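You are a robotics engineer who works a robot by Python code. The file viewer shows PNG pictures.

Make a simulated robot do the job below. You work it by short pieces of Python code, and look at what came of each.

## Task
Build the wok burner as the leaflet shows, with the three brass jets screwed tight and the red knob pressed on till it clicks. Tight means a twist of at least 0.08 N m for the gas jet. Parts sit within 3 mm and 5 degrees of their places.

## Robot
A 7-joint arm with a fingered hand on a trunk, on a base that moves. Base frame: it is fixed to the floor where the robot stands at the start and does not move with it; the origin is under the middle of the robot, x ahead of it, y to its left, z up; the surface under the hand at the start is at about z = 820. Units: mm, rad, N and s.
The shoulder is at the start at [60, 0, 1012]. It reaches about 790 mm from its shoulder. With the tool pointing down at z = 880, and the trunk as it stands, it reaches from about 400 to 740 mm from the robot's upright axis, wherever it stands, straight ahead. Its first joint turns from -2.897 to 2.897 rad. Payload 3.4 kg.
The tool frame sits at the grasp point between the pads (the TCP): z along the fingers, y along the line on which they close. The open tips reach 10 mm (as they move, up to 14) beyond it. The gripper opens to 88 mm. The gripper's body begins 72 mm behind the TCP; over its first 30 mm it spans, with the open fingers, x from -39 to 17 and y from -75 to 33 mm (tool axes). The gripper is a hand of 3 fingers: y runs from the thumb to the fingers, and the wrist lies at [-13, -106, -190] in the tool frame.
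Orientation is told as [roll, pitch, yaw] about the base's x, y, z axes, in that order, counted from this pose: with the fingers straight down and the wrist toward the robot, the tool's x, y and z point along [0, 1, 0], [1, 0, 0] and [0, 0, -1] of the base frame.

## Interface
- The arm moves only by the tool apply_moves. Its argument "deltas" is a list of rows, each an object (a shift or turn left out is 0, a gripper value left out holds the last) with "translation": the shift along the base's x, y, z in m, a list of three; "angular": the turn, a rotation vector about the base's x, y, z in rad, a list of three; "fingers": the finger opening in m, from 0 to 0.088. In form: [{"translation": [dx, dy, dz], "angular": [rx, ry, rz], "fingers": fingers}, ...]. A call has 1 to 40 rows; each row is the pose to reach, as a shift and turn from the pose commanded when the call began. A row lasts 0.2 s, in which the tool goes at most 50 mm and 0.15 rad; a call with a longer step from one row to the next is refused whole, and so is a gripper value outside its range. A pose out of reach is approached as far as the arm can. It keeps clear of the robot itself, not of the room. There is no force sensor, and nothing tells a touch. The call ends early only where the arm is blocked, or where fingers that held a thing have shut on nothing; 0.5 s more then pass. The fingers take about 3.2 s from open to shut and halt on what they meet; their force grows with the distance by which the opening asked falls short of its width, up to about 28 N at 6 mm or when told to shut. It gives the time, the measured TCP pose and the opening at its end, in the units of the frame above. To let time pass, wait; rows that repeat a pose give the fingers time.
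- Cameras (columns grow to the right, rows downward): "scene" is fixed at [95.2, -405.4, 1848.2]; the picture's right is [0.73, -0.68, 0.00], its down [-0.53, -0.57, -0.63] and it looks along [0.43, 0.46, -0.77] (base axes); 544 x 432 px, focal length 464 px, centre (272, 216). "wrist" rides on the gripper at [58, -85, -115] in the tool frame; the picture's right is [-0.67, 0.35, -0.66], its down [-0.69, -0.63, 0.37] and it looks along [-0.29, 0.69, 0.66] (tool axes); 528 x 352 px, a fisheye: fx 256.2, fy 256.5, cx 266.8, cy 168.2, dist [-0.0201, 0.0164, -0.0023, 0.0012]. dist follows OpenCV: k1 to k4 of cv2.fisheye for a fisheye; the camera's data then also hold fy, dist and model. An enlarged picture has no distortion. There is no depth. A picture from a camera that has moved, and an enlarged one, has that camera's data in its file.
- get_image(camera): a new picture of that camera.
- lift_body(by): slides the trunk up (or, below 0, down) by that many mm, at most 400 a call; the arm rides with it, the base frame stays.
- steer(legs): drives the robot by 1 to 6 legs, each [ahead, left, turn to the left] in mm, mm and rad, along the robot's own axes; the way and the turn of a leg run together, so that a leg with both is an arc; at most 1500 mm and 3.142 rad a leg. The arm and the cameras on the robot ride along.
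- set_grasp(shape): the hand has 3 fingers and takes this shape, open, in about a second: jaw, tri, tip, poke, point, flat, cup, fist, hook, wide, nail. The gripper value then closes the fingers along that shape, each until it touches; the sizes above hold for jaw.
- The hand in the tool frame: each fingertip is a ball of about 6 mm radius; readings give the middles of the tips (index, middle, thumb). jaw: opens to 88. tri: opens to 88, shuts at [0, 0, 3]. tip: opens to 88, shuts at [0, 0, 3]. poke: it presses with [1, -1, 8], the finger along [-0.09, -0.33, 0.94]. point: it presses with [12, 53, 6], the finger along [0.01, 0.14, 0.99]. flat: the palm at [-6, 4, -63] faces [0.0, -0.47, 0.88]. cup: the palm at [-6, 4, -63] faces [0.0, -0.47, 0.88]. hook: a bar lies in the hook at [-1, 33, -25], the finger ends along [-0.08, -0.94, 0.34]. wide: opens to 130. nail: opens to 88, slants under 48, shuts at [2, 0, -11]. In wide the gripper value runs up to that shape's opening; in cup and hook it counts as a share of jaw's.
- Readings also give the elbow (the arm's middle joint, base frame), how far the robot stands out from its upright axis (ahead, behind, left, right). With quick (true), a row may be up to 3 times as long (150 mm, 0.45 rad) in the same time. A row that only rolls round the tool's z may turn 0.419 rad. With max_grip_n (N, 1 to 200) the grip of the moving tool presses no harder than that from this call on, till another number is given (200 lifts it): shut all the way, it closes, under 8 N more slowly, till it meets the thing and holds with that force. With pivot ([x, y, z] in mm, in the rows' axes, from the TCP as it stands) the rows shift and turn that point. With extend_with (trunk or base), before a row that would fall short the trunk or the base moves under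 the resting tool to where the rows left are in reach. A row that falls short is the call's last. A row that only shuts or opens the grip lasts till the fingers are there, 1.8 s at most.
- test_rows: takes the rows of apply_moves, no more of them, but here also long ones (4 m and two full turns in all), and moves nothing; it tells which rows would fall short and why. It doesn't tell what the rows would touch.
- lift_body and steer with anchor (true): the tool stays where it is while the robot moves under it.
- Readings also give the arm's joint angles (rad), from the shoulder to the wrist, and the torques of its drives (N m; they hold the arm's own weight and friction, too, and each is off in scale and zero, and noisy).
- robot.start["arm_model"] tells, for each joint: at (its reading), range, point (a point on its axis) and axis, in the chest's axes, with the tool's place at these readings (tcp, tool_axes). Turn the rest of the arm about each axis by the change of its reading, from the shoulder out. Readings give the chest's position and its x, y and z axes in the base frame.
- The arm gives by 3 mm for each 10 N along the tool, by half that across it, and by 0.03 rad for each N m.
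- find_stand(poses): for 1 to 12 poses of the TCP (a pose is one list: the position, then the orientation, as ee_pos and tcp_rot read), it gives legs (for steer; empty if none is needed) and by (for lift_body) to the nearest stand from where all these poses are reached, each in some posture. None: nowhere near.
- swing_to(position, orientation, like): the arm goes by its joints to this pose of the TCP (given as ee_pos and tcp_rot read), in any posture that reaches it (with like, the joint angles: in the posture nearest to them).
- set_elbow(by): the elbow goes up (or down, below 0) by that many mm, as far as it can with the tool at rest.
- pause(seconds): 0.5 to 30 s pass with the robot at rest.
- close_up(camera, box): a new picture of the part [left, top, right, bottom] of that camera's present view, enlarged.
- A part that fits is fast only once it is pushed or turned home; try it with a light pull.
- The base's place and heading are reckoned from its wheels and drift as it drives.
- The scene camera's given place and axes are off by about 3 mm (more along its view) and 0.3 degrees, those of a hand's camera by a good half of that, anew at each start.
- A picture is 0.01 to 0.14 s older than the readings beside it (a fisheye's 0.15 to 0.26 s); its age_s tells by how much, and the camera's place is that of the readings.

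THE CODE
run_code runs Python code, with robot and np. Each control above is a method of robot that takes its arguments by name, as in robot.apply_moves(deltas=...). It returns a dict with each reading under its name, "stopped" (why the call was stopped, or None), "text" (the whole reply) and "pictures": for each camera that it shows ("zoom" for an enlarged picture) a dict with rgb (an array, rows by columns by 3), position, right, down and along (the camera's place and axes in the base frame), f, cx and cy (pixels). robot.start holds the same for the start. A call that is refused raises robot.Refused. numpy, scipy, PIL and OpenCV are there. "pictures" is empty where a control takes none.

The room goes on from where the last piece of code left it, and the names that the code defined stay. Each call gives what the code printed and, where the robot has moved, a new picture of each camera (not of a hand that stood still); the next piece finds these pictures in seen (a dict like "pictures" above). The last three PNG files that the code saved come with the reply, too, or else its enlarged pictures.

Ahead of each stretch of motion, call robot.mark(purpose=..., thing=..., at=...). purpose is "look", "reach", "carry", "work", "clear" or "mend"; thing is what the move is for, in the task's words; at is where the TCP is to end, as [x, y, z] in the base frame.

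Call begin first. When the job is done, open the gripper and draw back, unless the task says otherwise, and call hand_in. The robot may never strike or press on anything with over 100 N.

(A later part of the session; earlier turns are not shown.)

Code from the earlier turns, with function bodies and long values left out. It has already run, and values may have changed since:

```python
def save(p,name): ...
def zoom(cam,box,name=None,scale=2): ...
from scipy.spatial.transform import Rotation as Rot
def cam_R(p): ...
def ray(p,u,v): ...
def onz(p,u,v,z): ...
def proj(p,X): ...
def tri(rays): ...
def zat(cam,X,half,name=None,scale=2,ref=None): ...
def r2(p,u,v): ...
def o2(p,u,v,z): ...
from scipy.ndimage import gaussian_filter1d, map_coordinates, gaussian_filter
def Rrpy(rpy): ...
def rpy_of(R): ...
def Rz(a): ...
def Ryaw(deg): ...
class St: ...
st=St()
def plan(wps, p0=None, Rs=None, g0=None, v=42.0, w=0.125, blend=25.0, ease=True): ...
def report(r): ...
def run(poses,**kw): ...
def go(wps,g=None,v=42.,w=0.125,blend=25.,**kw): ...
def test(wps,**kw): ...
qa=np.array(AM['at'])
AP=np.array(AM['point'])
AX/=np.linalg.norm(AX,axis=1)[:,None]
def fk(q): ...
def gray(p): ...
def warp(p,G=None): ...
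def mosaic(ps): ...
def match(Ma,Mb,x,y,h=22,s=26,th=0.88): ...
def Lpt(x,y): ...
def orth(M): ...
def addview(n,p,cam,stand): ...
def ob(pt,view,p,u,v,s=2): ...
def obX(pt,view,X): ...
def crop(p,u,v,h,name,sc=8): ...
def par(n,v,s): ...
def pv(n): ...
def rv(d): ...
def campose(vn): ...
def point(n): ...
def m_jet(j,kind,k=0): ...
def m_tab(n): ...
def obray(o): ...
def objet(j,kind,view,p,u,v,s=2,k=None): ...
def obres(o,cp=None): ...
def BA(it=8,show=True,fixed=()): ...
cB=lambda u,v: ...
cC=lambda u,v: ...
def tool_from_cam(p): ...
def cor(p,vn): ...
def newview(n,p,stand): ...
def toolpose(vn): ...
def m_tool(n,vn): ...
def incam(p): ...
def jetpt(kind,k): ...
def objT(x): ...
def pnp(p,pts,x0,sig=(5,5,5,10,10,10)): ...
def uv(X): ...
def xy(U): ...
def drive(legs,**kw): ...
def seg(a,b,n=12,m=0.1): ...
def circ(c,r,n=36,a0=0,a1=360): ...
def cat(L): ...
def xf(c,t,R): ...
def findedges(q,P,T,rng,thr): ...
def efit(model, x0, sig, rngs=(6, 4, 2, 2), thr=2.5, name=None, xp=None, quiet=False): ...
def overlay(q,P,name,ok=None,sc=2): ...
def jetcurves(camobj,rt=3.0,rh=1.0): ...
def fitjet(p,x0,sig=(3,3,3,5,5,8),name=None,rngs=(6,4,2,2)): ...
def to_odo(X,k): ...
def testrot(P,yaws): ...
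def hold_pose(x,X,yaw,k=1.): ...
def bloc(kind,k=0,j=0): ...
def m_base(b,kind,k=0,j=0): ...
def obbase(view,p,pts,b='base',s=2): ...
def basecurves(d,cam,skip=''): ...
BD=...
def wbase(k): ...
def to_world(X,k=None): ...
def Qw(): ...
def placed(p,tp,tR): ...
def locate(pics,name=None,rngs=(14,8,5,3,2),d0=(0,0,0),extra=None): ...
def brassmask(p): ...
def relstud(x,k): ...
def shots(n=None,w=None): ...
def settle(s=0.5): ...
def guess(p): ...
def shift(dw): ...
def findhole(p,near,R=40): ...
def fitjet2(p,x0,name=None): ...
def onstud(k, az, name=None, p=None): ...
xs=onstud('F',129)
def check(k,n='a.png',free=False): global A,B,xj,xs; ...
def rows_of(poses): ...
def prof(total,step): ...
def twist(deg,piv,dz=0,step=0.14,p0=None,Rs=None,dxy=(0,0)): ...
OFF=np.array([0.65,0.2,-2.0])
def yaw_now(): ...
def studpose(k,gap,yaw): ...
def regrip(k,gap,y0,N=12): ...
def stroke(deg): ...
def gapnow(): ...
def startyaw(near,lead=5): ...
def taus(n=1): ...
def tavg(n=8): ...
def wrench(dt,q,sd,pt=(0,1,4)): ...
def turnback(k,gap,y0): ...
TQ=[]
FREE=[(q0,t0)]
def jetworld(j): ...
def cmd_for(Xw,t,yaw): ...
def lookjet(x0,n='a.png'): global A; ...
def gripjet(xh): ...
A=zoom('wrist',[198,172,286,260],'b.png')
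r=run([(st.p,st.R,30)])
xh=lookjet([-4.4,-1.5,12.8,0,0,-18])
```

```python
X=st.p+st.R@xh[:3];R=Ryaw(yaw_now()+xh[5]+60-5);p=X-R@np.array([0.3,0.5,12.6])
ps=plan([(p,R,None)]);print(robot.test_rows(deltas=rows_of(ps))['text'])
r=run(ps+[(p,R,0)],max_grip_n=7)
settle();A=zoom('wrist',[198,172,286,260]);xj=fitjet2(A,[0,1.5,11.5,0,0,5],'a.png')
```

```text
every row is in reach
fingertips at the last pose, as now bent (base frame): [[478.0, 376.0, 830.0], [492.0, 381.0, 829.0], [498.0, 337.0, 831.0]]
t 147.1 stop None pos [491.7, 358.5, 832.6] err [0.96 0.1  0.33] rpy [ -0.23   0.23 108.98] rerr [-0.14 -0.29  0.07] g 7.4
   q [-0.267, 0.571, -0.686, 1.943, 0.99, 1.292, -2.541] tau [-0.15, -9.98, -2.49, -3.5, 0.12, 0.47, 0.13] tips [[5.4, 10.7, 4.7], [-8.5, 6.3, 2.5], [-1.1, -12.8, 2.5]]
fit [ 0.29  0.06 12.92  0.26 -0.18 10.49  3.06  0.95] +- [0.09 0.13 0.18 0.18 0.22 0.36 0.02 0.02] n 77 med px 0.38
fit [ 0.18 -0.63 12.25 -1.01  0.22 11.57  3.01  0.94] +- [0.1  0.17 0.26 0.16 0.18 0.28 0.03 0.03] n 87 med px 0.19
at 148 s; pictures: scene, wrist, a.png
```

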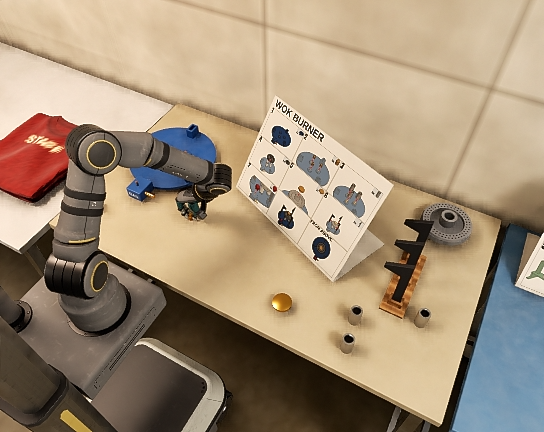

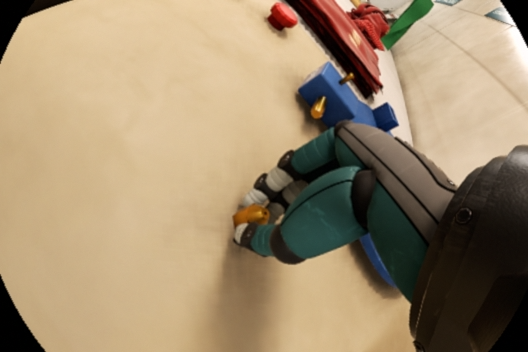

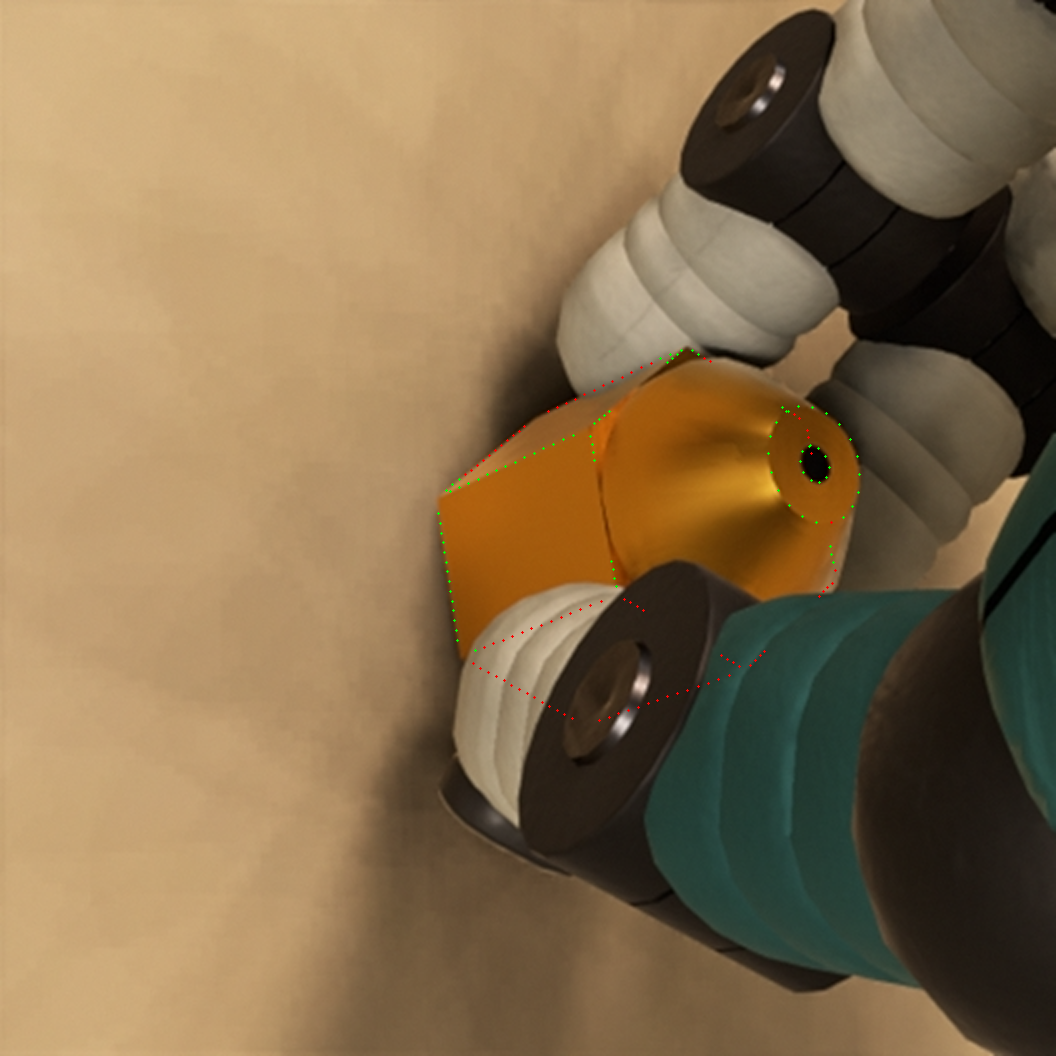

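```python
def wristdist(p,R,rd=None):
    rd=st.last if rd is None else rd;C=np.array(rd['chest axes']).T
    return np.linalg.norm(p+R@np.array([-13,-106,-190.])-np.array(rd['chest position'])-C@AP[1])
for k in 'FRL': print(k,[(y,round(wristdist(*studpose(k,2,y)))) for y in (130,120,110,100,90,-20,-30,-40,-50,-60,-70)])
st.skip='F'
p,R=hold_pose(xj,to_odo(wbase(('stud','R'))-OFF,1)+[0,0,9],116)
robot.mark(purpose='carry',thing='brass jet',at=(p-[0,0,15]).tolist())
r=go([(st.p+[0,0,85],None,None),(p+[0,0,38],R,None),(p,R,None)],v=32,blend=18,max_grip_n=9)
d=check('R',free=True)
```

```text
F [(130, 529), (120, 510), (110, 492), (100, 473), (90, 455), (-20, 441), (-30, 459), (-40, 477), (-50, 496), (-60, 515), (-70, 533)]
R [(130, 588), (120, 570), (110, 551), (100, 533), (90, 514), (-20, 481), (-30, 497), (-40, 515), (-50, 534), (-60, 553), (-70, 571)]
L [(130, 596), (120, 578), (110, 559), (100, 541), (90, 522), (-20, 514), (-30, 531), (-40, 550), (-50, 569), (-60, 587), (-70, 605)]
t 150.9 stop None pos [623.8, 555.7, 882.8] err [ 0.66 -0.08  1.58] rpy [  0.92  -0.06 115.91] rerr [-0.11 -0.15 -0.09] g 7.3
   q [-0.183, 1.197, -0.471, 0.545, 1.068, 1.604, -1.787] tau [-0.39, -16.74, -1.57, -4.26, 0.36, 0.15, 0.07] tips [[6.4, 8.2, 3.9], [-8.5, 6.3, 2.5], [-0.5, -12.5, 1.9]]
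fit [ 0.7   0.67  0.64 -0.08 -0.06  0.2 ] +- [0.03 0.03 0.04 0.04 0.03 0.04] n 434 med px 0.25
true tool [620.95 562.12 880.43] minus cmd [ 1.55  0.99 -0.79] rot [-0.26 -0.3   0.16]
fit [ 0.39 -0.58 12.02 -0.65  1.51 14.22  2.99  0.95] +- [0.07 0.11 0.17 0.14 0.15 0.29 0.02 0.03] n 85 med px 0.17
fit [ 0.42 -0.67 11.9  -0.75  1.5  14.09  2.98  0.95] +- [0.09 0.16 0.23 0.17 0.17 0.32 0.02 0.03] n 84 med px 0.13
foot minus stud top [ 0.77  0.59 10.56] tilt [-0.64  1.52] flat az 130.5
at 151 s; pictures: scene, wrist, a.png
```

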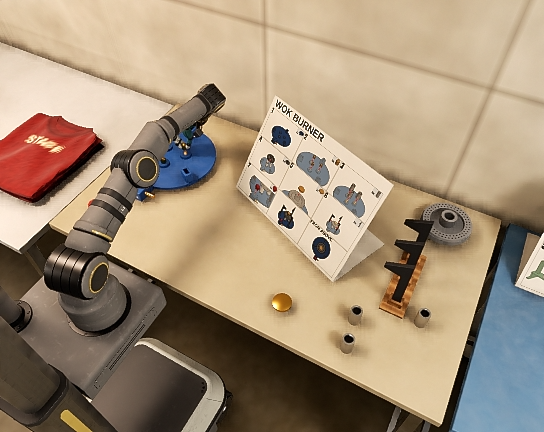

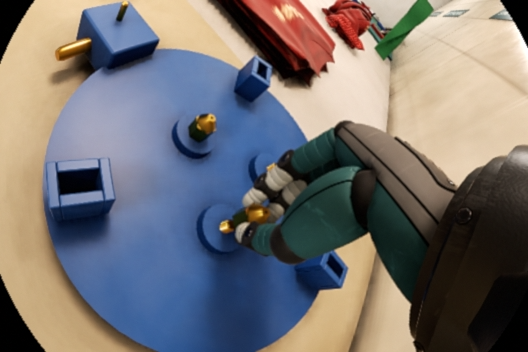

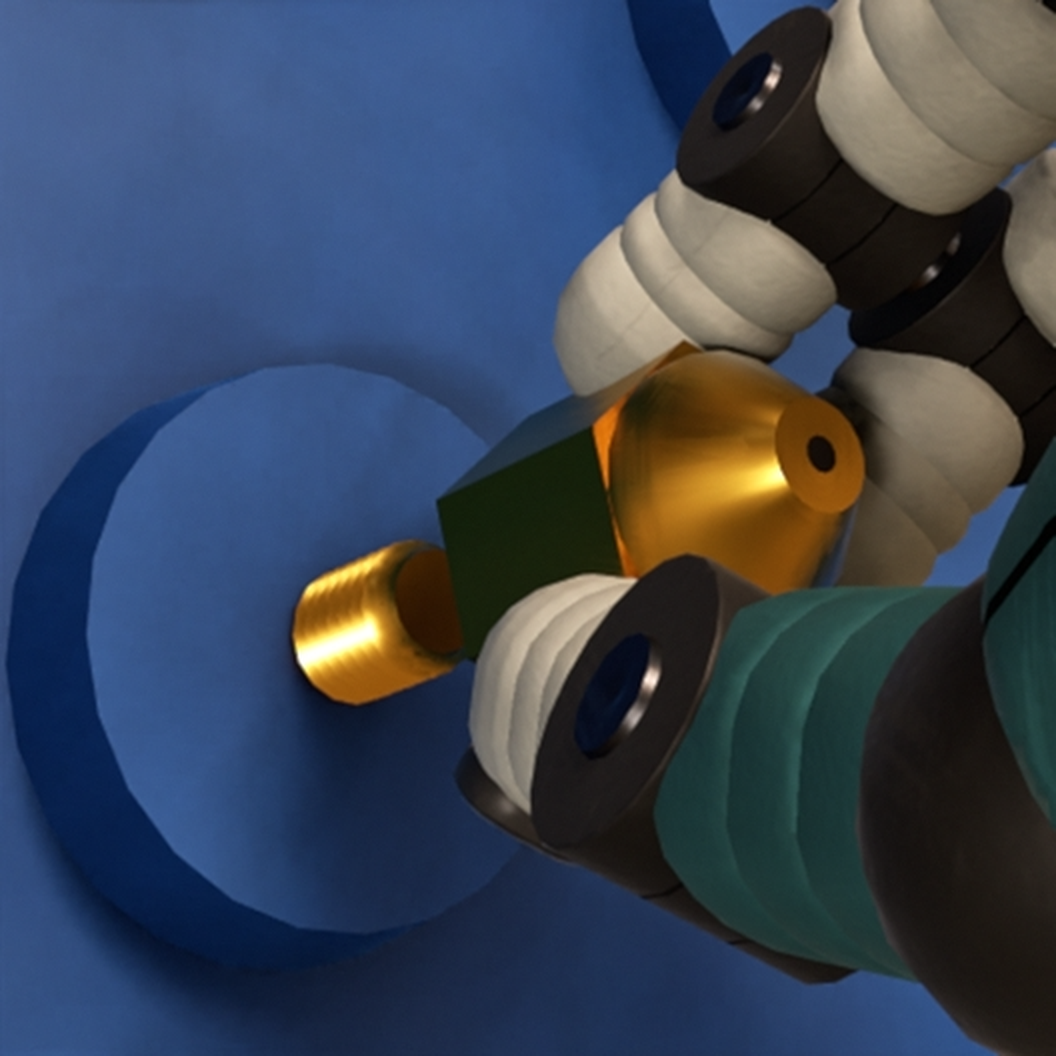

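```python
def lower(d,depth,fast=5,slow=2.5):
    a=shift(-d+[0,0,max(d[2]*.5,1.5)]);b=shift(-d+[0,0,1]);c=shift(-d-[0,0,depth]);n=int(np.ceil((depth+1)/slow))
    ps=plan([(a,None,None),(b,None,None)],v=fast,blend=1.5,ease=False)+[(b+(c-b)*(i+1)/n,st.R,None) for i in range(n)]
    return run(ps)
st.skip='FR'
r=lower(d,7.0);check('R')
print('jet in tool',st.tR.T@(wbase(('stud','R'))+[0,0,xs[0]+7]-st.tp))
```

```text
t 153.0 stop None pos [622.6, 555.4, 864.9] err [0.23 0.21 1.24] rpy [  0.8   -0.06 115.91] rerr [-0.06 -0.26 -0.09] g 7.3
   q [-0.194, 1.199, -0.464, 0.6, 1.063, 1.566, -1.827] tau [-0.52, -14.51, -1.29, -4.17, 0.32, 0.19, 0.1] tips [[6.4, 8.2, 3.9], [-8.5, 6.3, 2.5], [-0.5, -12.5, 1.9]]
fit [ 1.12  0.09  0.81 -0.1  -0.01  0.17] +- [0.02 0.03 0.04 0.03 0.03 0.04] n 387 med px 0.28
true tool [620.38 561.27 863.44] minus cmd [ 1.75  0.74 -0.22] rot [-0.21 -0.36  0.16]
on stud R : hole miss 0.03 gap to boss by hole 3.9 by edges 3.89 flat az 130.3
jet in tool [ 0.6  -0.38  4.72]
at 154 s; pictures: scene, wrist, a.png
```

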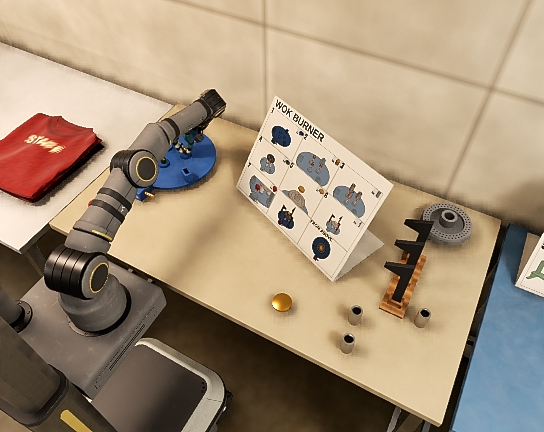

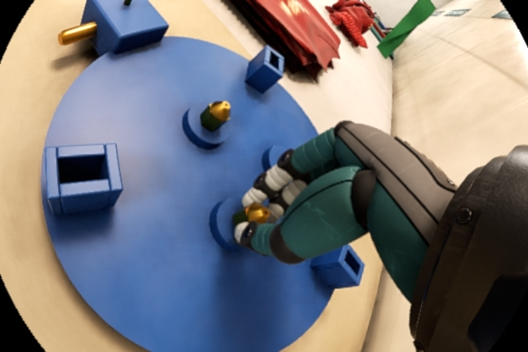

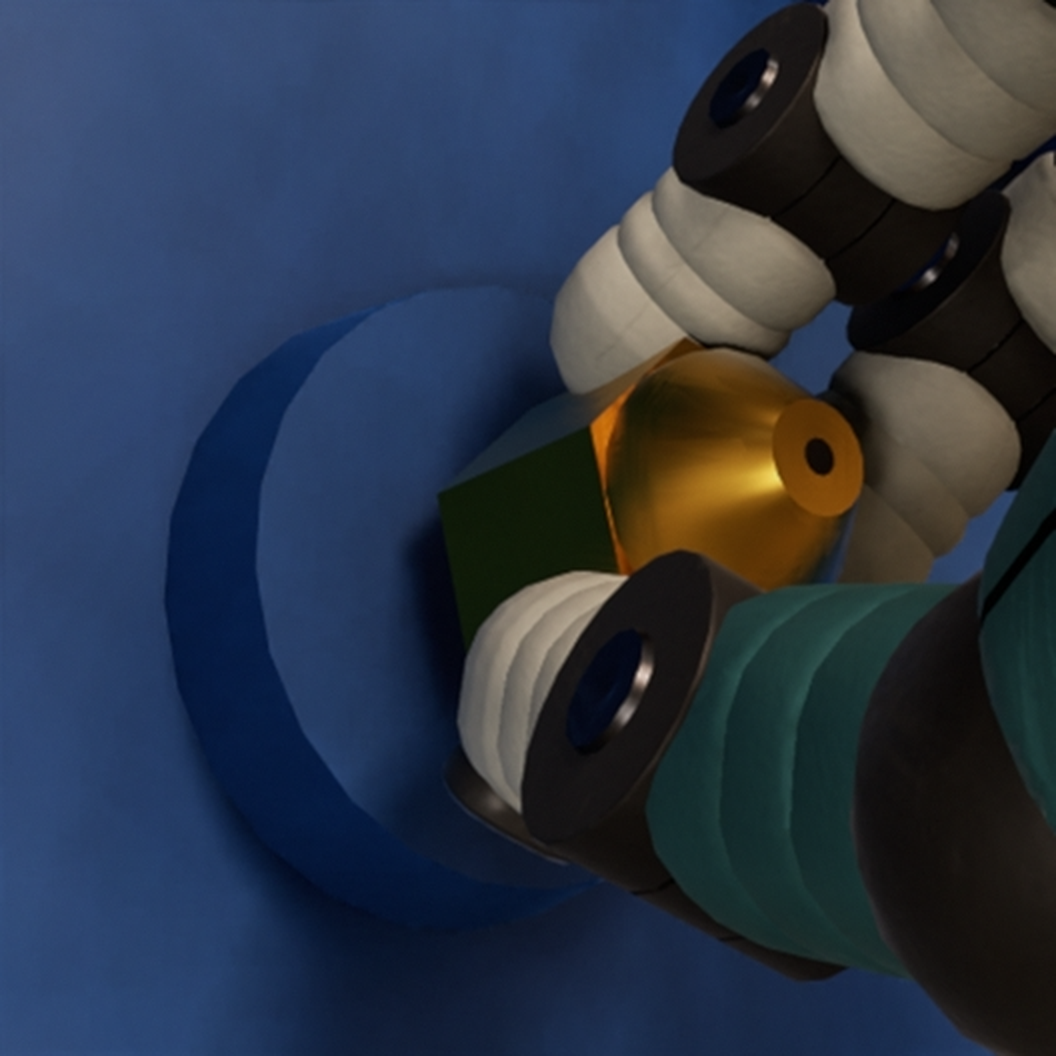

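```python
robot.mark(purpose='work',thing='brass jet',at=st.p.tolist())
r=run(twist(-181,[0.4,-0.1,5],dz=-0.5,step=0.145));check('R')
print('jet in tool',st.tR.T@(wbase(('stud','R'))+[0,0,xs[0]+7]-st.tp),st.last['joint torques'])
```

```text
t 158.7 stop None pos [623.1, 553.6, 865.5] err [ 1.54 -1.02  2.34] rpy [  1.2   0.  -64.8] rerr [ 0.29 -0.08  0.2 ] g 7.2
   q [-0.853, 1.445, -1.475, 0.773, 0.77, 1.548, 1.536] tau [-0.78, -12.83, -3.18, -1.09, 0.2, 0.75, -0.05] tips [[4.9, 10.5, 4.9], [-9.5, 7.3, 4.4], [0.2, -10.8, 1.9]]
fit [ 0.04  1.16 -0.05 -0.04  0.    0.22] +- [0.03 0.03 0.05 0.05 0.03 0.03] n 298 med px 0.18
true tool [618.74 560.63 862.26] minus cmd [ 0.91  0.66 -0.9 ] rot [ 0.16 -0.02  0.43]
on stud R : hole miss 0.04 gap to boss by hole 3.27 by edges 3.22 flat az -52.9
jet in tool [1.02 0.52 4.23] [-0.93, -13.27, -3.33, -1.09, 0.2, 0.77, -0.05]
at 159 s; pictures: scene, wrist, a.png
```

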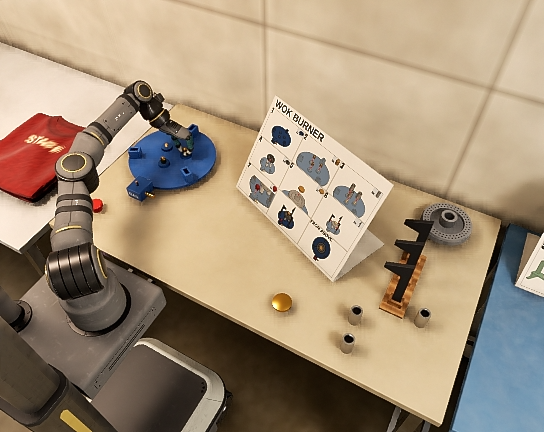

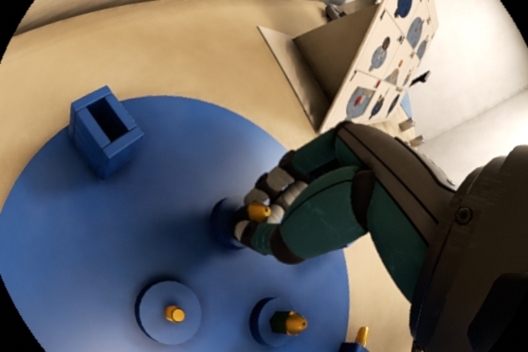

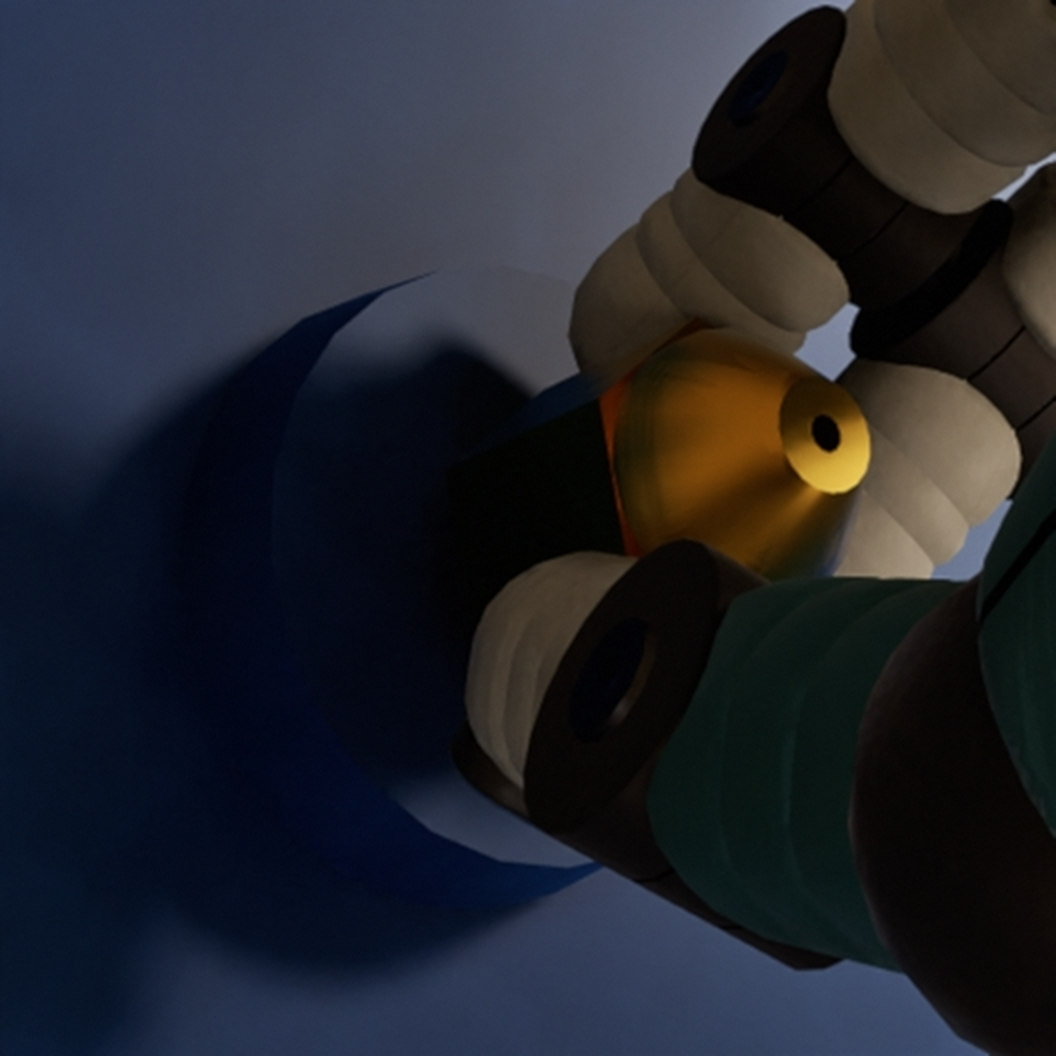

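```python
OFF=np.array([1.3,0.8,-1.0]);PIV=np.array([0.3,1.4,0])
def rundown(k,n,ymax,yend,N=10):
    for i in range(n):
        g0=gapnow();y0=min(startyaw(ymax-5,6),ymax)
        r=regrip(k,g0,y0,N=N)
        if r['stopped']: return r
        r=stroke(y0-yend)
        if r['stopped']: return r
        check(k)
        if g0-gapnow()<0.7*(y0-yend)/360*1.25: break
    return r
r=rundown('R',5,117,-66)
```

```text
t 167.1 stop None pos [623.4, 553.5, 863.1] err [ 0.11  0.13 -0.25] rpy [ -0.06   0.46 116.94] rerr [-0.38 -0.26 -0.06] g 7.7
   q [-0.199, 1.187, -0.469, 0.625, 1.061, 1.559, -1.861] tau [0.53, -15.16, -2.0, -4.19, 0.03, 0.48, 0.16] tips [[5.9, 11.1, 3.9], [-8.9, 7.7, 2.8], [0.5, -11.6, 1.2]]
t 172.5 stop None pos [621.6, 554.7, 863.4] err [ 0.06 -0.94  0.68] rpy [ -0.17   0.   -66.  ] rerr [-0.07  0.16 -0.  ] g 7.7
   q [-0.801, 1.454, -1.473, 0.681, 0.777, 1.606, 1.566] tau [-0.59, -16.69, -4.46, -1.73, -0.18, -0.07, 0.15] tips [[5.9, 11.1, 3.9], [-8.9, 7.7, 2.8], [0.3, -10.7, 2.1]]
fit [ 0.35  1.19  0.43 -0.02 -0.01  0.21] +- [0.03 0.03 0.05 0.05 0.03 0.03] n 290 med px 0.19
true tool [618.43 561.79 861.4 ] minus cmd [ 0.62  0.81 -1.32] rot [0.02 0.14 0.45]
on stud R : hole miss 0.07 gap to boss by hole 2.62 by edges 2.59 flat az -52.4
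t 182.0 stop None pos [623.8, 553.1, 863.6] err [ 0.51 -0.27  0.88] rpy [ -0.11   0.23 117.23] rerr [-0.15 -0.21  0.23] g 7.4
   q [-0.19, 1.182, -0.435, 0.632, 1.03, 1.55, -1.866] tau [0.07, -15.49, -1.55, -4.2, 0.16, 1.07, 0.28] tips [[4.7, 10.8, 2.8], [-7.8, 6.8, 3.0], [-0.8, -11.7, 1.6]]
t 187.6 stop None pos [620.9, 554.8, 863.9] err [-0.64 -0.84  1.81] rpy [  0.11  -0.23 -66.  ] rerr [-0.16 -0.2  -0.  ] g 6.7
   q [-0.81, 1.454, -1.475, 0.691, 0.775, 1.602, 1.567] tau [-1.54, -16.31, -4.57, -1.93, -0.04, -0.13, 0.11] tips [[6.4, 12.0, 3.9], [-9.2, 8.3, 4.1], [0.3, -10.8, 1.7]]
fit [ 0.44  1.41 -0.2  -0.02 -0.01  0.21] +- [0.03 0.03 0.05 0.05 0.03 0.03] n 291 med px 0.17
true tool [617.66 561.81 860.97] minus cmd [-0.15  0.83 -1.12] rot [-0.1  -0.06  0.33]
on stud R : hole miss 0.05 gap to boss by hole 2.06 by edges 2.02 flat az -51.6
t 196.5 stop None pos [623.3, 552.2, 862.8] err [ 0.01 -1.17  0.65] rpy [ -0.06   0.23 116.77] rerr [-0.18 -0.15 -0.23] g 8.7
   q [-0.187, 1.173, -0.414, 0.646, 1.014, 1.538, -1.862] tau [-0.35, -16.5, -1.57, -4.17, 0.33, 0.42, 0.1] tips [[5.1, 10.8, 2.6], [-8.4, 7.8, 2.8], [0.1, -10.8, 2.2]]
t 201.9 stop None pos [621.7, 556.5, 862.6] err [0.16 0.86 1.08] rpy [  0.17   0.06 -66.06] rerr [ 0.12 -0.13 -0.06] g 7.8
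   q [-0.803, 1.45, -1.459, 0.682, 0.763, 1.602, 1.574] tau [-1.3, -16.09, -4.33, -2.23, 0.01, 0.21, 0.11] tips [[6.2, 11.7, 3.1], [-10.3, 6.8, 3.1], [1.1, -10.0, 2.6]]
fit [ 0.59  1.29 -0.17 -0.05  0.05  0.2 ] +- [0.03 0.03 0.05 0.05 0.03 0.03] n 293 med px 0.16
true tool [618.24 562.29 859.98] minus cmd [ 0.43  1.31 -1.54] rot [ 0.06 -0.02  0.16]
on stud R : hole miss 0.07 gap to boss by hole 1.45 by edges 1.4 flat az -53.7
t 210.7 stop None pos [623.2, 554.6, 863.2] err [-0.09  1.23  1.67] rpy [ -0.06   0.17 117.06] rerr [-0.13 -0.13  0.06] g 8.7
   q [-0.183, 1.169, -0.401, 0.651, 1.002, 1.534, -1.868] tau [0.5, -15.62, -1.92, -4.24, 0.11, 0.34, 0.1] tips [[5.0, 11.4, 4.8], [-9.2, 8.8, 2.6], [-0.1, -12.0, 2.6]]
t 216.1 stop None pos [620.9, 555.6, 861.9] err [-0.64 -0.04  1.  ] rpy [  0.11   0.06 -66.  ] rerr [ 0.1  -0.08 -0.  ] g 7.4
   q [-0.812, 1.44, -1.438, 0.7, 0.74, 1.588, 1.574] tau [-1.17, -14.04, -3.32, -1.46, 0.13, 0.76, 0.02] tips [[6.1, 11.5, 3.8], [-9.3, 8.7, 3.9], [1.1, -9.5, 2.1]]
fit [0.3  0.86 0.23 0.02 0.   0.23] +- [0.03 0.03 0.05 0.04 0.03 0.03] n 287 med px 0.18
true tool [618.05 561.89 859.81] minus cmd [ 0.24  0.9  -1.09] rot [ 0.15 -0.09  0.24]
on stud R : hole miss 0.07 gap to boss by hole 0.78 by edges 0.74 flat az -53.0
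t 225.0 stop None pos [622.8, 552.8, 862.3] err [-0.49 -0.57  1.43] rpy [ -0.11   0.17 117.23] rerr [-0.1  -0.18  0.23] g 6.7
   q [-0.175, 1.169, -0.374, 0.646, 0.977, 1.532, -1.864] tau [0.79, -16.22, -1.87, -4.26, 0.03, 0.55, 0.15] tips [[5.2, 10.3, 3.9], [-10.4, 8.1, 4.1], [0.2, -12.2, 2.1]]
t 230.8 stop None pos [622.0, 553.9, 862.0] err [ 0.46 -1.74  1.77] rpy [  0.29  -0.11 -66.12] rerr [ 0.01 -0.31 -0.12] g 7.6
   q [-0.812, 1.436, -1.428, 0.702, 0.73, 1.585, 1.578] tau [-1.31, -15.94, -4.1, -1.72, -0.16, 0.87, 0.08] tips [[5.2, 11.1, 4.5], [-9.6, 7.8, 3.7], [-1.5, -11.6, 1.6]]
fit [ 0.77  1.38 -0.05  0.03  0.04  0.23] +- [0.03 0.03 0.05 0.04 0.03 0.03] n 285 med px 0.17
true tool [618.67 561.29 859.16] minus cmd [ 0.86  0.31 -1.07] rot [ 0.05 -0.22  0.18]
on stud R : hole miss 0.02 gap to boss by hole 0.25 by edges 0.23 flat az -36.3
at 231 s; pictures: scene, wrist, a.png
```

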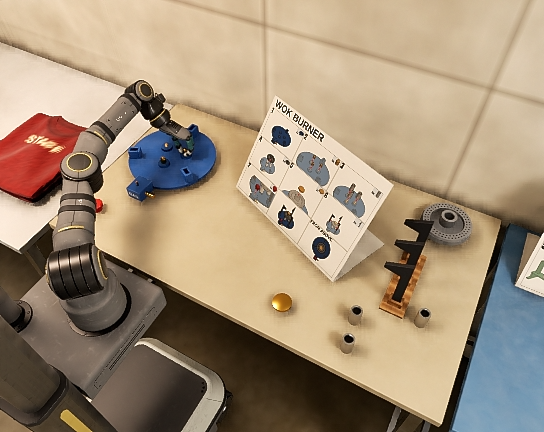

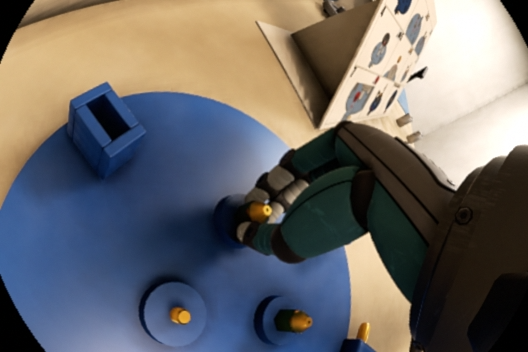

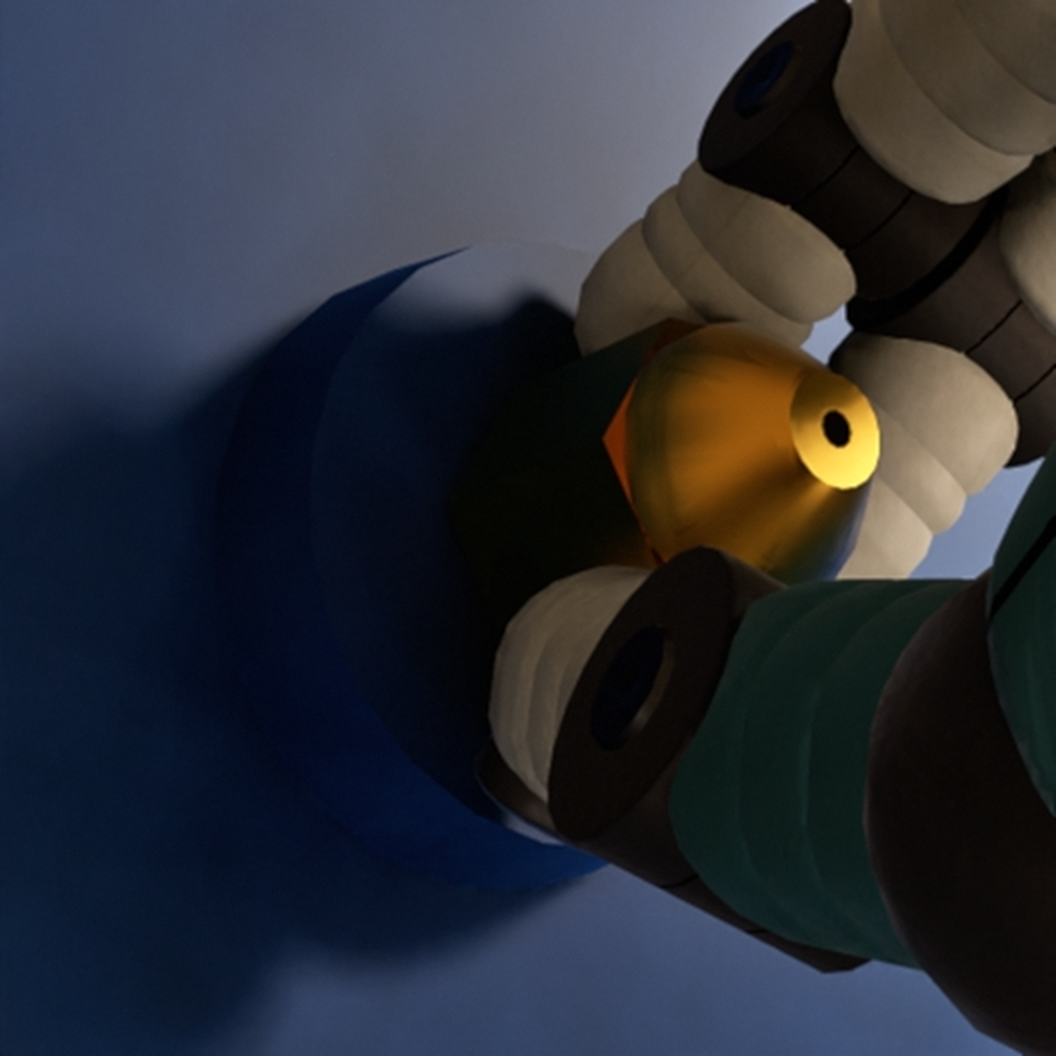

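```python
def tighten(k,near,deg=45):
    global PIV
    P0=PIV;PIV=np.array([-0.8,1.9,0])
    r=regrip(k,0.0,startyaw(near,-2),N=20)
    if not r['stopped']: r=run(twist(-deg,PIV,step=0.1))
    PIV=P0;check(k);print(st.last['joint torques'],st.last['fingertips']);return np.array(st.last['joint torques']),np.array(st.last['joint angles'])
t1,q1=tighten('R',26)
```

```text
t 237.8 stop None pos [618.4, 553.9, 861.2] err [-1.93 -0.48  1.07] rpy [-0.29  0.11 25.84] rerr [-0.31 -0.02  0.14] g 12.6
   q [-0.874, 0.763, -0.85, 1.641, 1.075, 0.457, -0.648] tau [-0.39, -13.18, -3.82, -5.02, 0.37, -0.41, 0.13] tips [[4.8, 12.8, 2.7], [-9.7, 12.1, 2.8], [-0.1, -8.1, 2.0]]
t 240.3 stop None pos [621.0, 556.9, 862.0] err [0.14 1.03 1.87] rpy [  0.06   0.   -19.02] rerr [ 0.05 -0.02  0.28] g 11.0
   q [-1.161, 1.246, -1.353, 1.426, 0.864, 0.848, 0.6] tau [1.43, -13.0, -7.91, -1.43, -0.66, -0.55, 0.15] tips [[5.0, 12.0, 2.1], [-9.5, 10.6, 2.6], [-3.6, -8.2, 0.7]]
fit [0.47 1.67 0.66 0.04 0.03 0.17] +- [0.02 0.03 0.04 0.03 0.04 0.03] n 348 med px 0.22
true tool [616.87 562.09 858.97] minus cmd [-0.25  0.88 -1.16] rot [-0.03  0.08  0.61]
on stud R : hole miss 0.03 gap to boss by hole 0.2 by edges 0.2 flat az 12.1
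[1.05, -13.29, -7.88, -1.68, -0.47, -0.74, 0.23] [[5.0, 12.0, 2.1], [-9.7, 10.9, 1.5], [-1.8, -7.4, 1.3]]
at 241 s; pictures: scene, wrist, a.png
```

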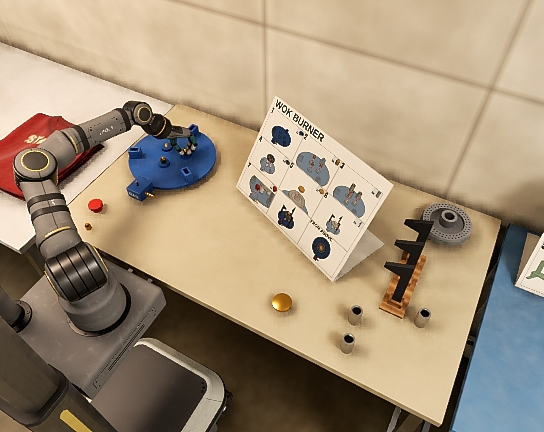

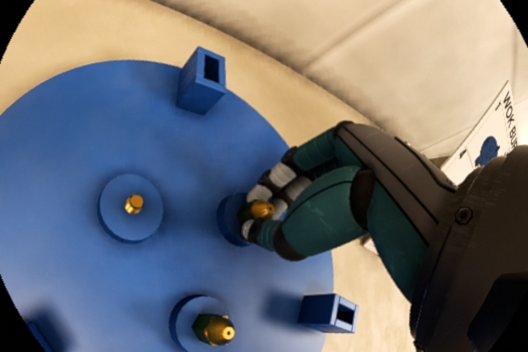

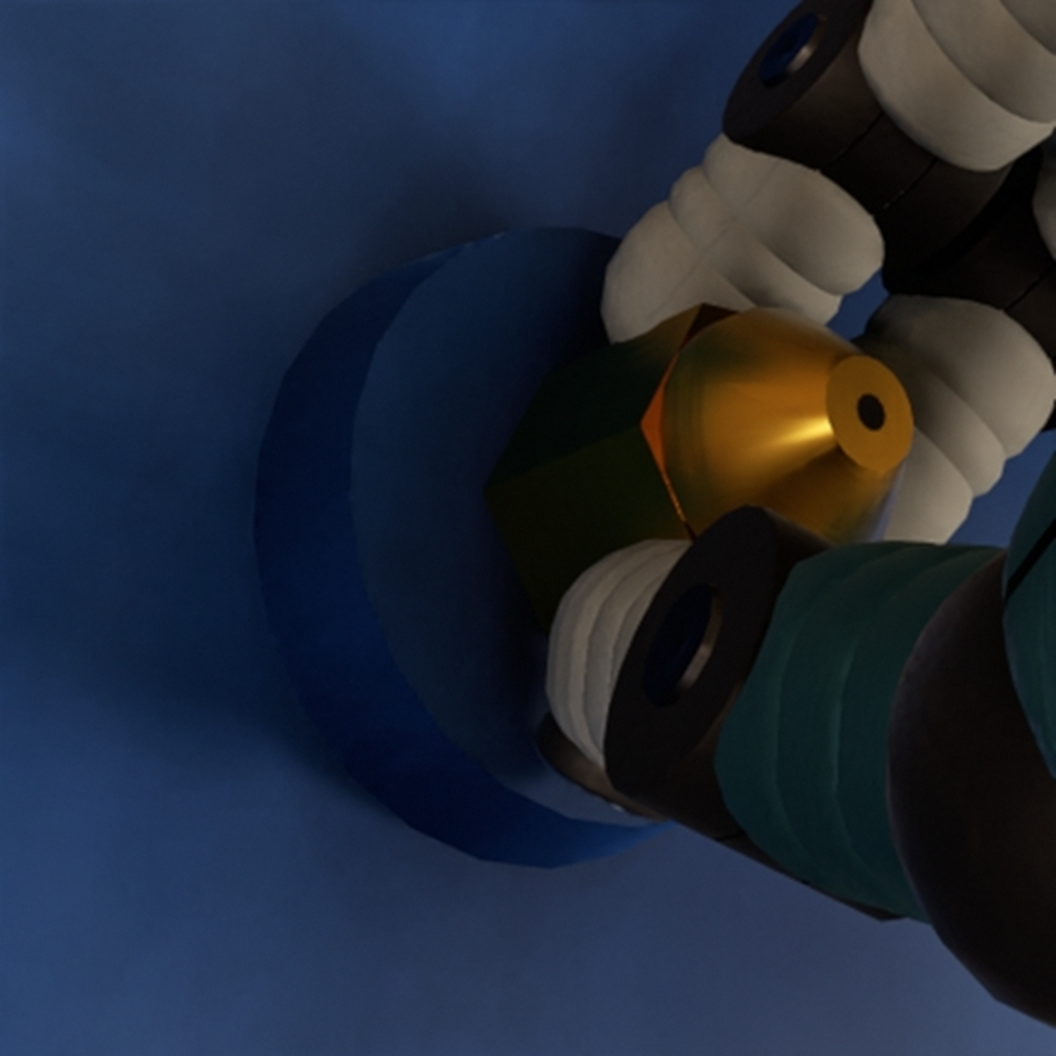

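```python
tA=t1.copy()
r=run(twist(-13,[-0.8,1.9,0],step=0.1));check('R');t1,q1=np.array(st.last['joint torques']),np.array(st.last['joint angles']);print(t1,st.last['fingertips'])
```

```text
t 242.4 stop None pos [623.2, 555.2, 861.4] err [ 1.99 -0.98  1.27] rpy [ -0.23   0.17 -32.09] rerr [-0.1   0.27  0.21] g 10.7
   q [-1.107, 1.335, -1.408, 1.272, 0.806, 1.04, 0.892] tau [-1.91, -13.49, -5.23, -2.02, -0.05, 0.99, -0.04] tips [[2.8, 9.6, 0.9], [-9.8, 9.7, 2.4], [12.5, 9.9, -6.1]]
fit [ 1.58  0.77 -0.12  0.02 -0.05  0.17] +- [0.03 0.03 0.05 0.04 0.04 0.03] n 309 med px 0.21
true tool [620.81 561.29 858.79] minus cmd [ 3.33 -0.23 -1.35] rot [-0.07  0.22  0.43]
on stud R : hole miss 3.12 gap to boss by hole 15.33 by edges 15.09 flat az -45.6
[ -2.73 -13.55  -4.84  -2.2    0.18   1.12  -0.06] [[3.8, 8.4, 1.6], [-8.7, 8.0, 2.4], [11.0, 9.7, -5.2]]
at 243 s; pictures: scene, wrist, a.png
```

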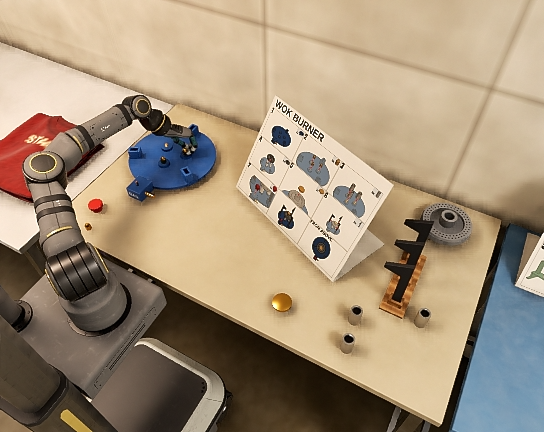

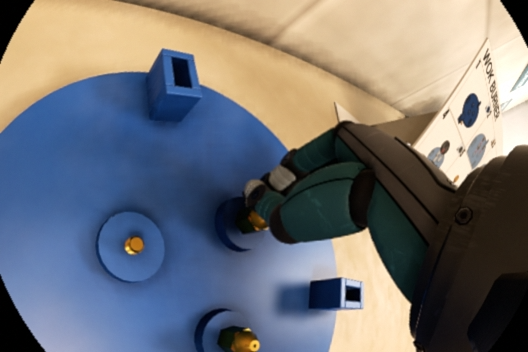

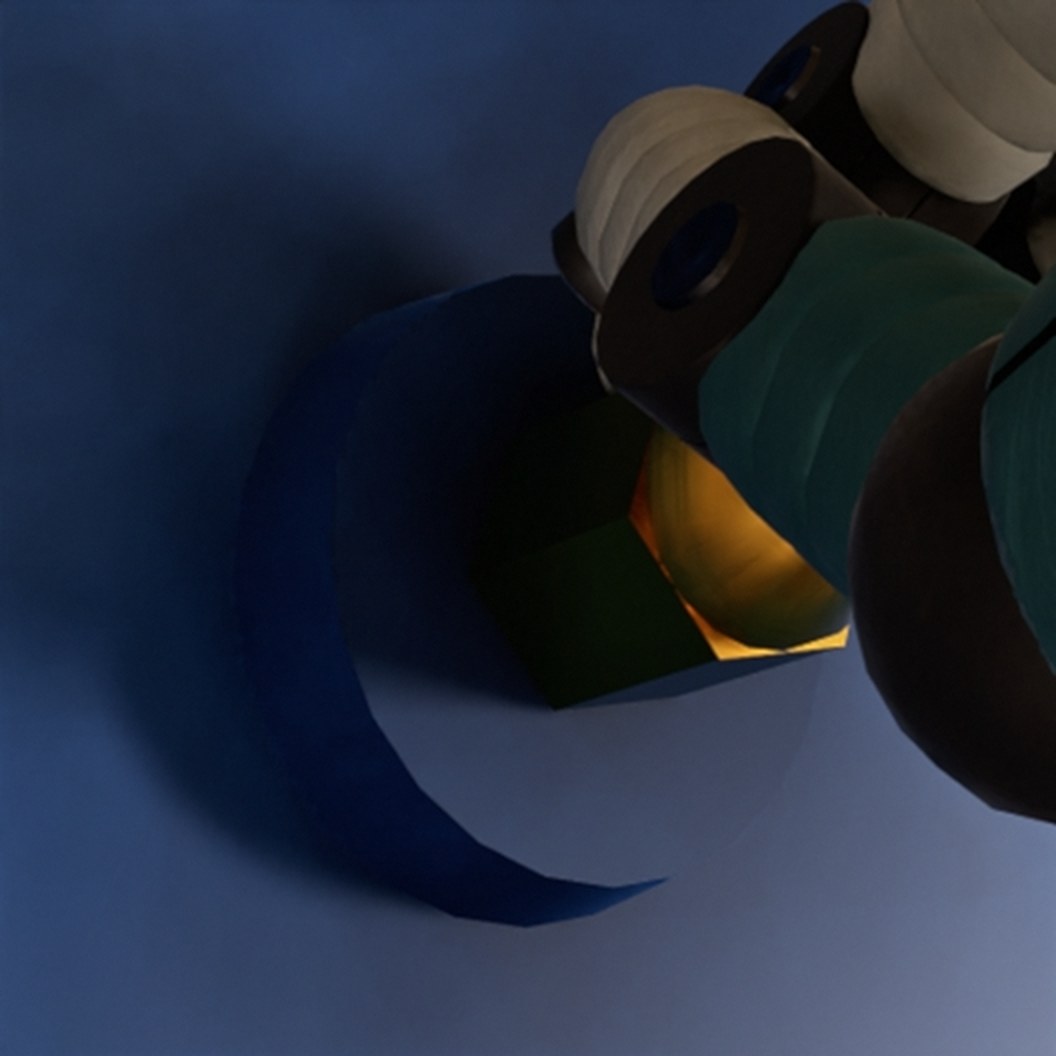

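```python
robot.mark(purpose='clear',thing='brass jet',at=st.p.tolist())
r=run([(st.p,st.R,32)]);check('R');FREE.append((np.array(st.last['joint angles']),np.array(st.last['joint torques'])))
xs=onstud('R',xs[1],'a.png')
# gravity model from free-air readings
def gravreg(q):
    R=np.eye(3);t=np.zeros(3);Rs=[];_,_,P,Ax=fk(q)
    for i in range(7): R=R@Rot.from_rotvec(AX[i]*(q[i]-qa[i])).as_matrix();Rs.append(R)
    Y=np.zeros((7,28+7));g=np.array([0,0,9.81])
    for l in range(7):
        for j in range(l+1):
            Y[j,4*l]=Ax[j]@np.cross((P[l]-P[j])/1000,g)
            for k in range(3): Y[j,4*l+1+k]=Ax[j]@np.cross(Rs[l][:,k]*0.1,g)
    Y[:,28:]=np.eye(7);return Y
moving=[(np.array(r['joint angles']),np.array(r['joint torques'])) for p,R,r in st.log if r['time_s'] in (4.0,5.4,6.6,10.2,13.4,16.3,18.1,117.0,134.0,137.6,143.2,150.9)]
sF=np.array([.15,.15,.15,.12,.04,.04,.02]);Ys=[gravreg(q)/sF[:,None] for q,t in FREE]+[gravreg(q)/sF[:,None]/2.5 for q,t in moving];bs=[t/sF for q,t in FREE]+[t/sF/2.5 for q,t in moving]
GM=np.linalg.lstsq(np.vstack(Ys+[np.eye(35)*0.7]),np.concatenate(bs+[np.zeros(35)]),rcond=None)[0]
for q,t in FREE: print('free res',t-gravreg(q)@GM)
for t,q in TQ[:2]+[(tA,[-1.161,1.246,-1.353,1.426,0.864,0.848,0.6]),([1.43,-13.0,-7.91,-1.43,-0.66,-0.55,0.15],[-1.161,1.246,-1.353,1.426,0.864,0.848,0.6])]:
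    wrench(np.array(t)-gravreg(np.array(q))@GM,np.array(q),sF*1.3,pt=(-1,2,4))
```

```text
t 245.6 stop None pos [621.7, 556.2, 860.1] err [ 0.49  0.02 -0.03] rpy [ -0.23   0.06 -32.09] rerr [-0.16  0.17  0.21] g 31.9
   q [-1.11, 1.335, -1.408, 1.274, 0.806, 1.04, 0.895] tau [0.29, -12.66, -6.24, -1.97, -0.28, -0.26, 0.08] tips [[4.9, 22.1, 3.7], [-10.4, 22.2, 4.0], [-0.2, -22.9, 3.5]]
fit [0.54 0.77 0.22 0.   0.   0.18] +- [0.02 0.03 0.04 0.04 0.04 0.03] n 303 med px 0.18
true tool [618.62 562.09 858.54] minus cmd [ 1.15  0.58 -1.6 ] rot [-0.15  0.16  0.4 ]
on stud R : hole miss 0.02 gap to boss by hole 0.44 by edges 0.45 flat az -44.4
on stud R : hole miss 0.02 gap to boss by hole 0.44 by edges 0.45 flat az -44.4
free res [-0.05  0.   -0.04 -0.03 -0.    0.   -0.  ]
free res [-0.16 -0.14 -0.05  0.02 -0.02  0.    0.02]
free res [-0.06  0.1  -0.06 -0.07  0.04  0.01  0.01]
free res [ 0.08  0.07  0.05 -0.04 -0.    0.    0.01]
wrench by hand [-1.072, -2.665, 1.804, 0.046, 0.007, -0.085] +- [0.575, 0.349, 0.469, 0.095, 0.087, 0.072] res [ 0.28  0.    0.22  0.02  0.04  0.   -0.01]
wrench by hand [-4.051, -2.967, 2.835, -0.006, -0.015, -0.286] +- [0.608, 0.336, 0.532, 0.094, 0.089, 0.075] res [ 0.01 -0.03  0.04  0.03 -0.02 -0.01  0.  ]
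wrench by hand [1.089, -1.721, 2.241, 0.038, -0.056, -0.096] +- [0.549, 0.295, 0.413, 0.073, 0.092, 0.06] res [-0.11 -0.22  0.17  0.2  -0.   -0.03  0.  ]
wrench by hand [0.408, -2.456, 2.188, 0.011, -0.014, -0.07] +- [0.549, 0.295, 0.413, 0.073, 0.092, 0.06] res [-0.01 -0.14  0.13  0.05 -0.01 -0.01  0.  ]
at 246 s; pictures: scene, wrist, a.png
```

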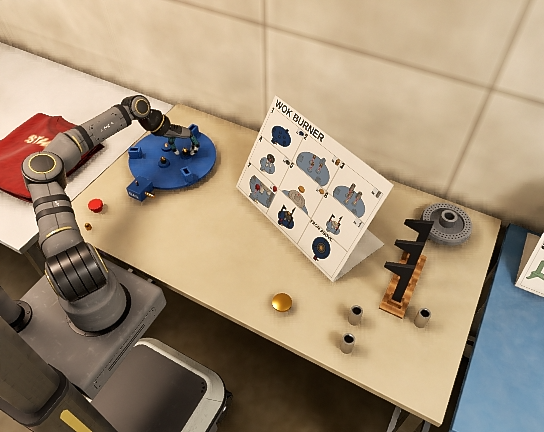

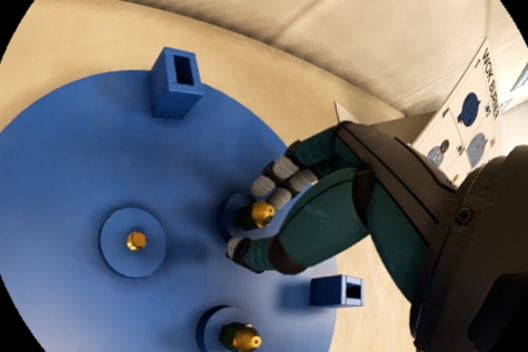

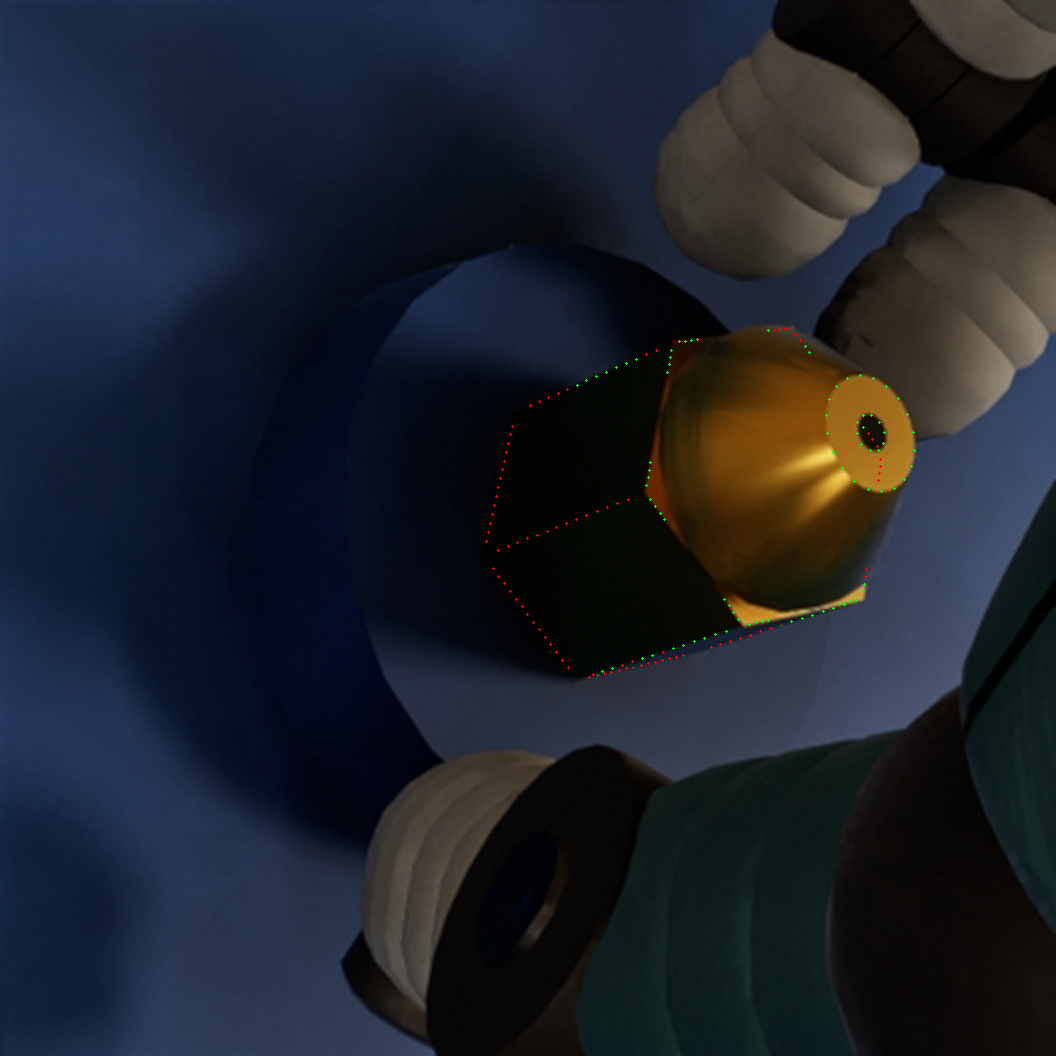

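```python
def zw_at(Xw,half=44,name=None):
    W=robot.get_image(camera='wrist')['pictures']['wrist'];u,v=proj(placed(W,st.tp,st.tR),Xw)
    return zoom('wrist',[max(0,u-half),max(0,v-half),min(528,u+half),min(352,v+half)],name)
Fz=zw_at(wbase(('stud','F'))+[0,0,3]);onstud('F',10,'a.png',Fz)
S=zoom('scene',[126,120,217,205],'b.png')
def scenegap(S,k):
    q=cor(S,'s0');S_=wbase(('stud',k));n=proj(q,S_+[0,0,12.2]);g=gaussian_filter(gray(S),0.6);yy,xx=np.mgrid[:g.shape[0],:g.shape[1]]+0.5
    m=np.hypot(xx-n[0],(yy-n[1])*1.3)<3.6;w=np.where(m,np.maximum(np.percentile(g[m],65)-g,0),0);h=np.array([(w*xx).sum(),(w*yy).sum()])/w.sum()
    X,e=tri([ray(q,*h),(S_,np.array([0,0,1.]))]);print(k,'scene gap',round(X[2]-22.17-BD[1],2),'miss',round(2*e[0],2))
scenegap(S,'F');scenegap(S,'R')
```

```text
on stud F : hole miss 0.1 gap to boss by hole 0.09 by edges 0.33 flat az 10.4
F scene gap 0.0 miss 0.08
R scene gap 0.21 miss 0.15
at 246 s; pictures: a.png, b.png
```

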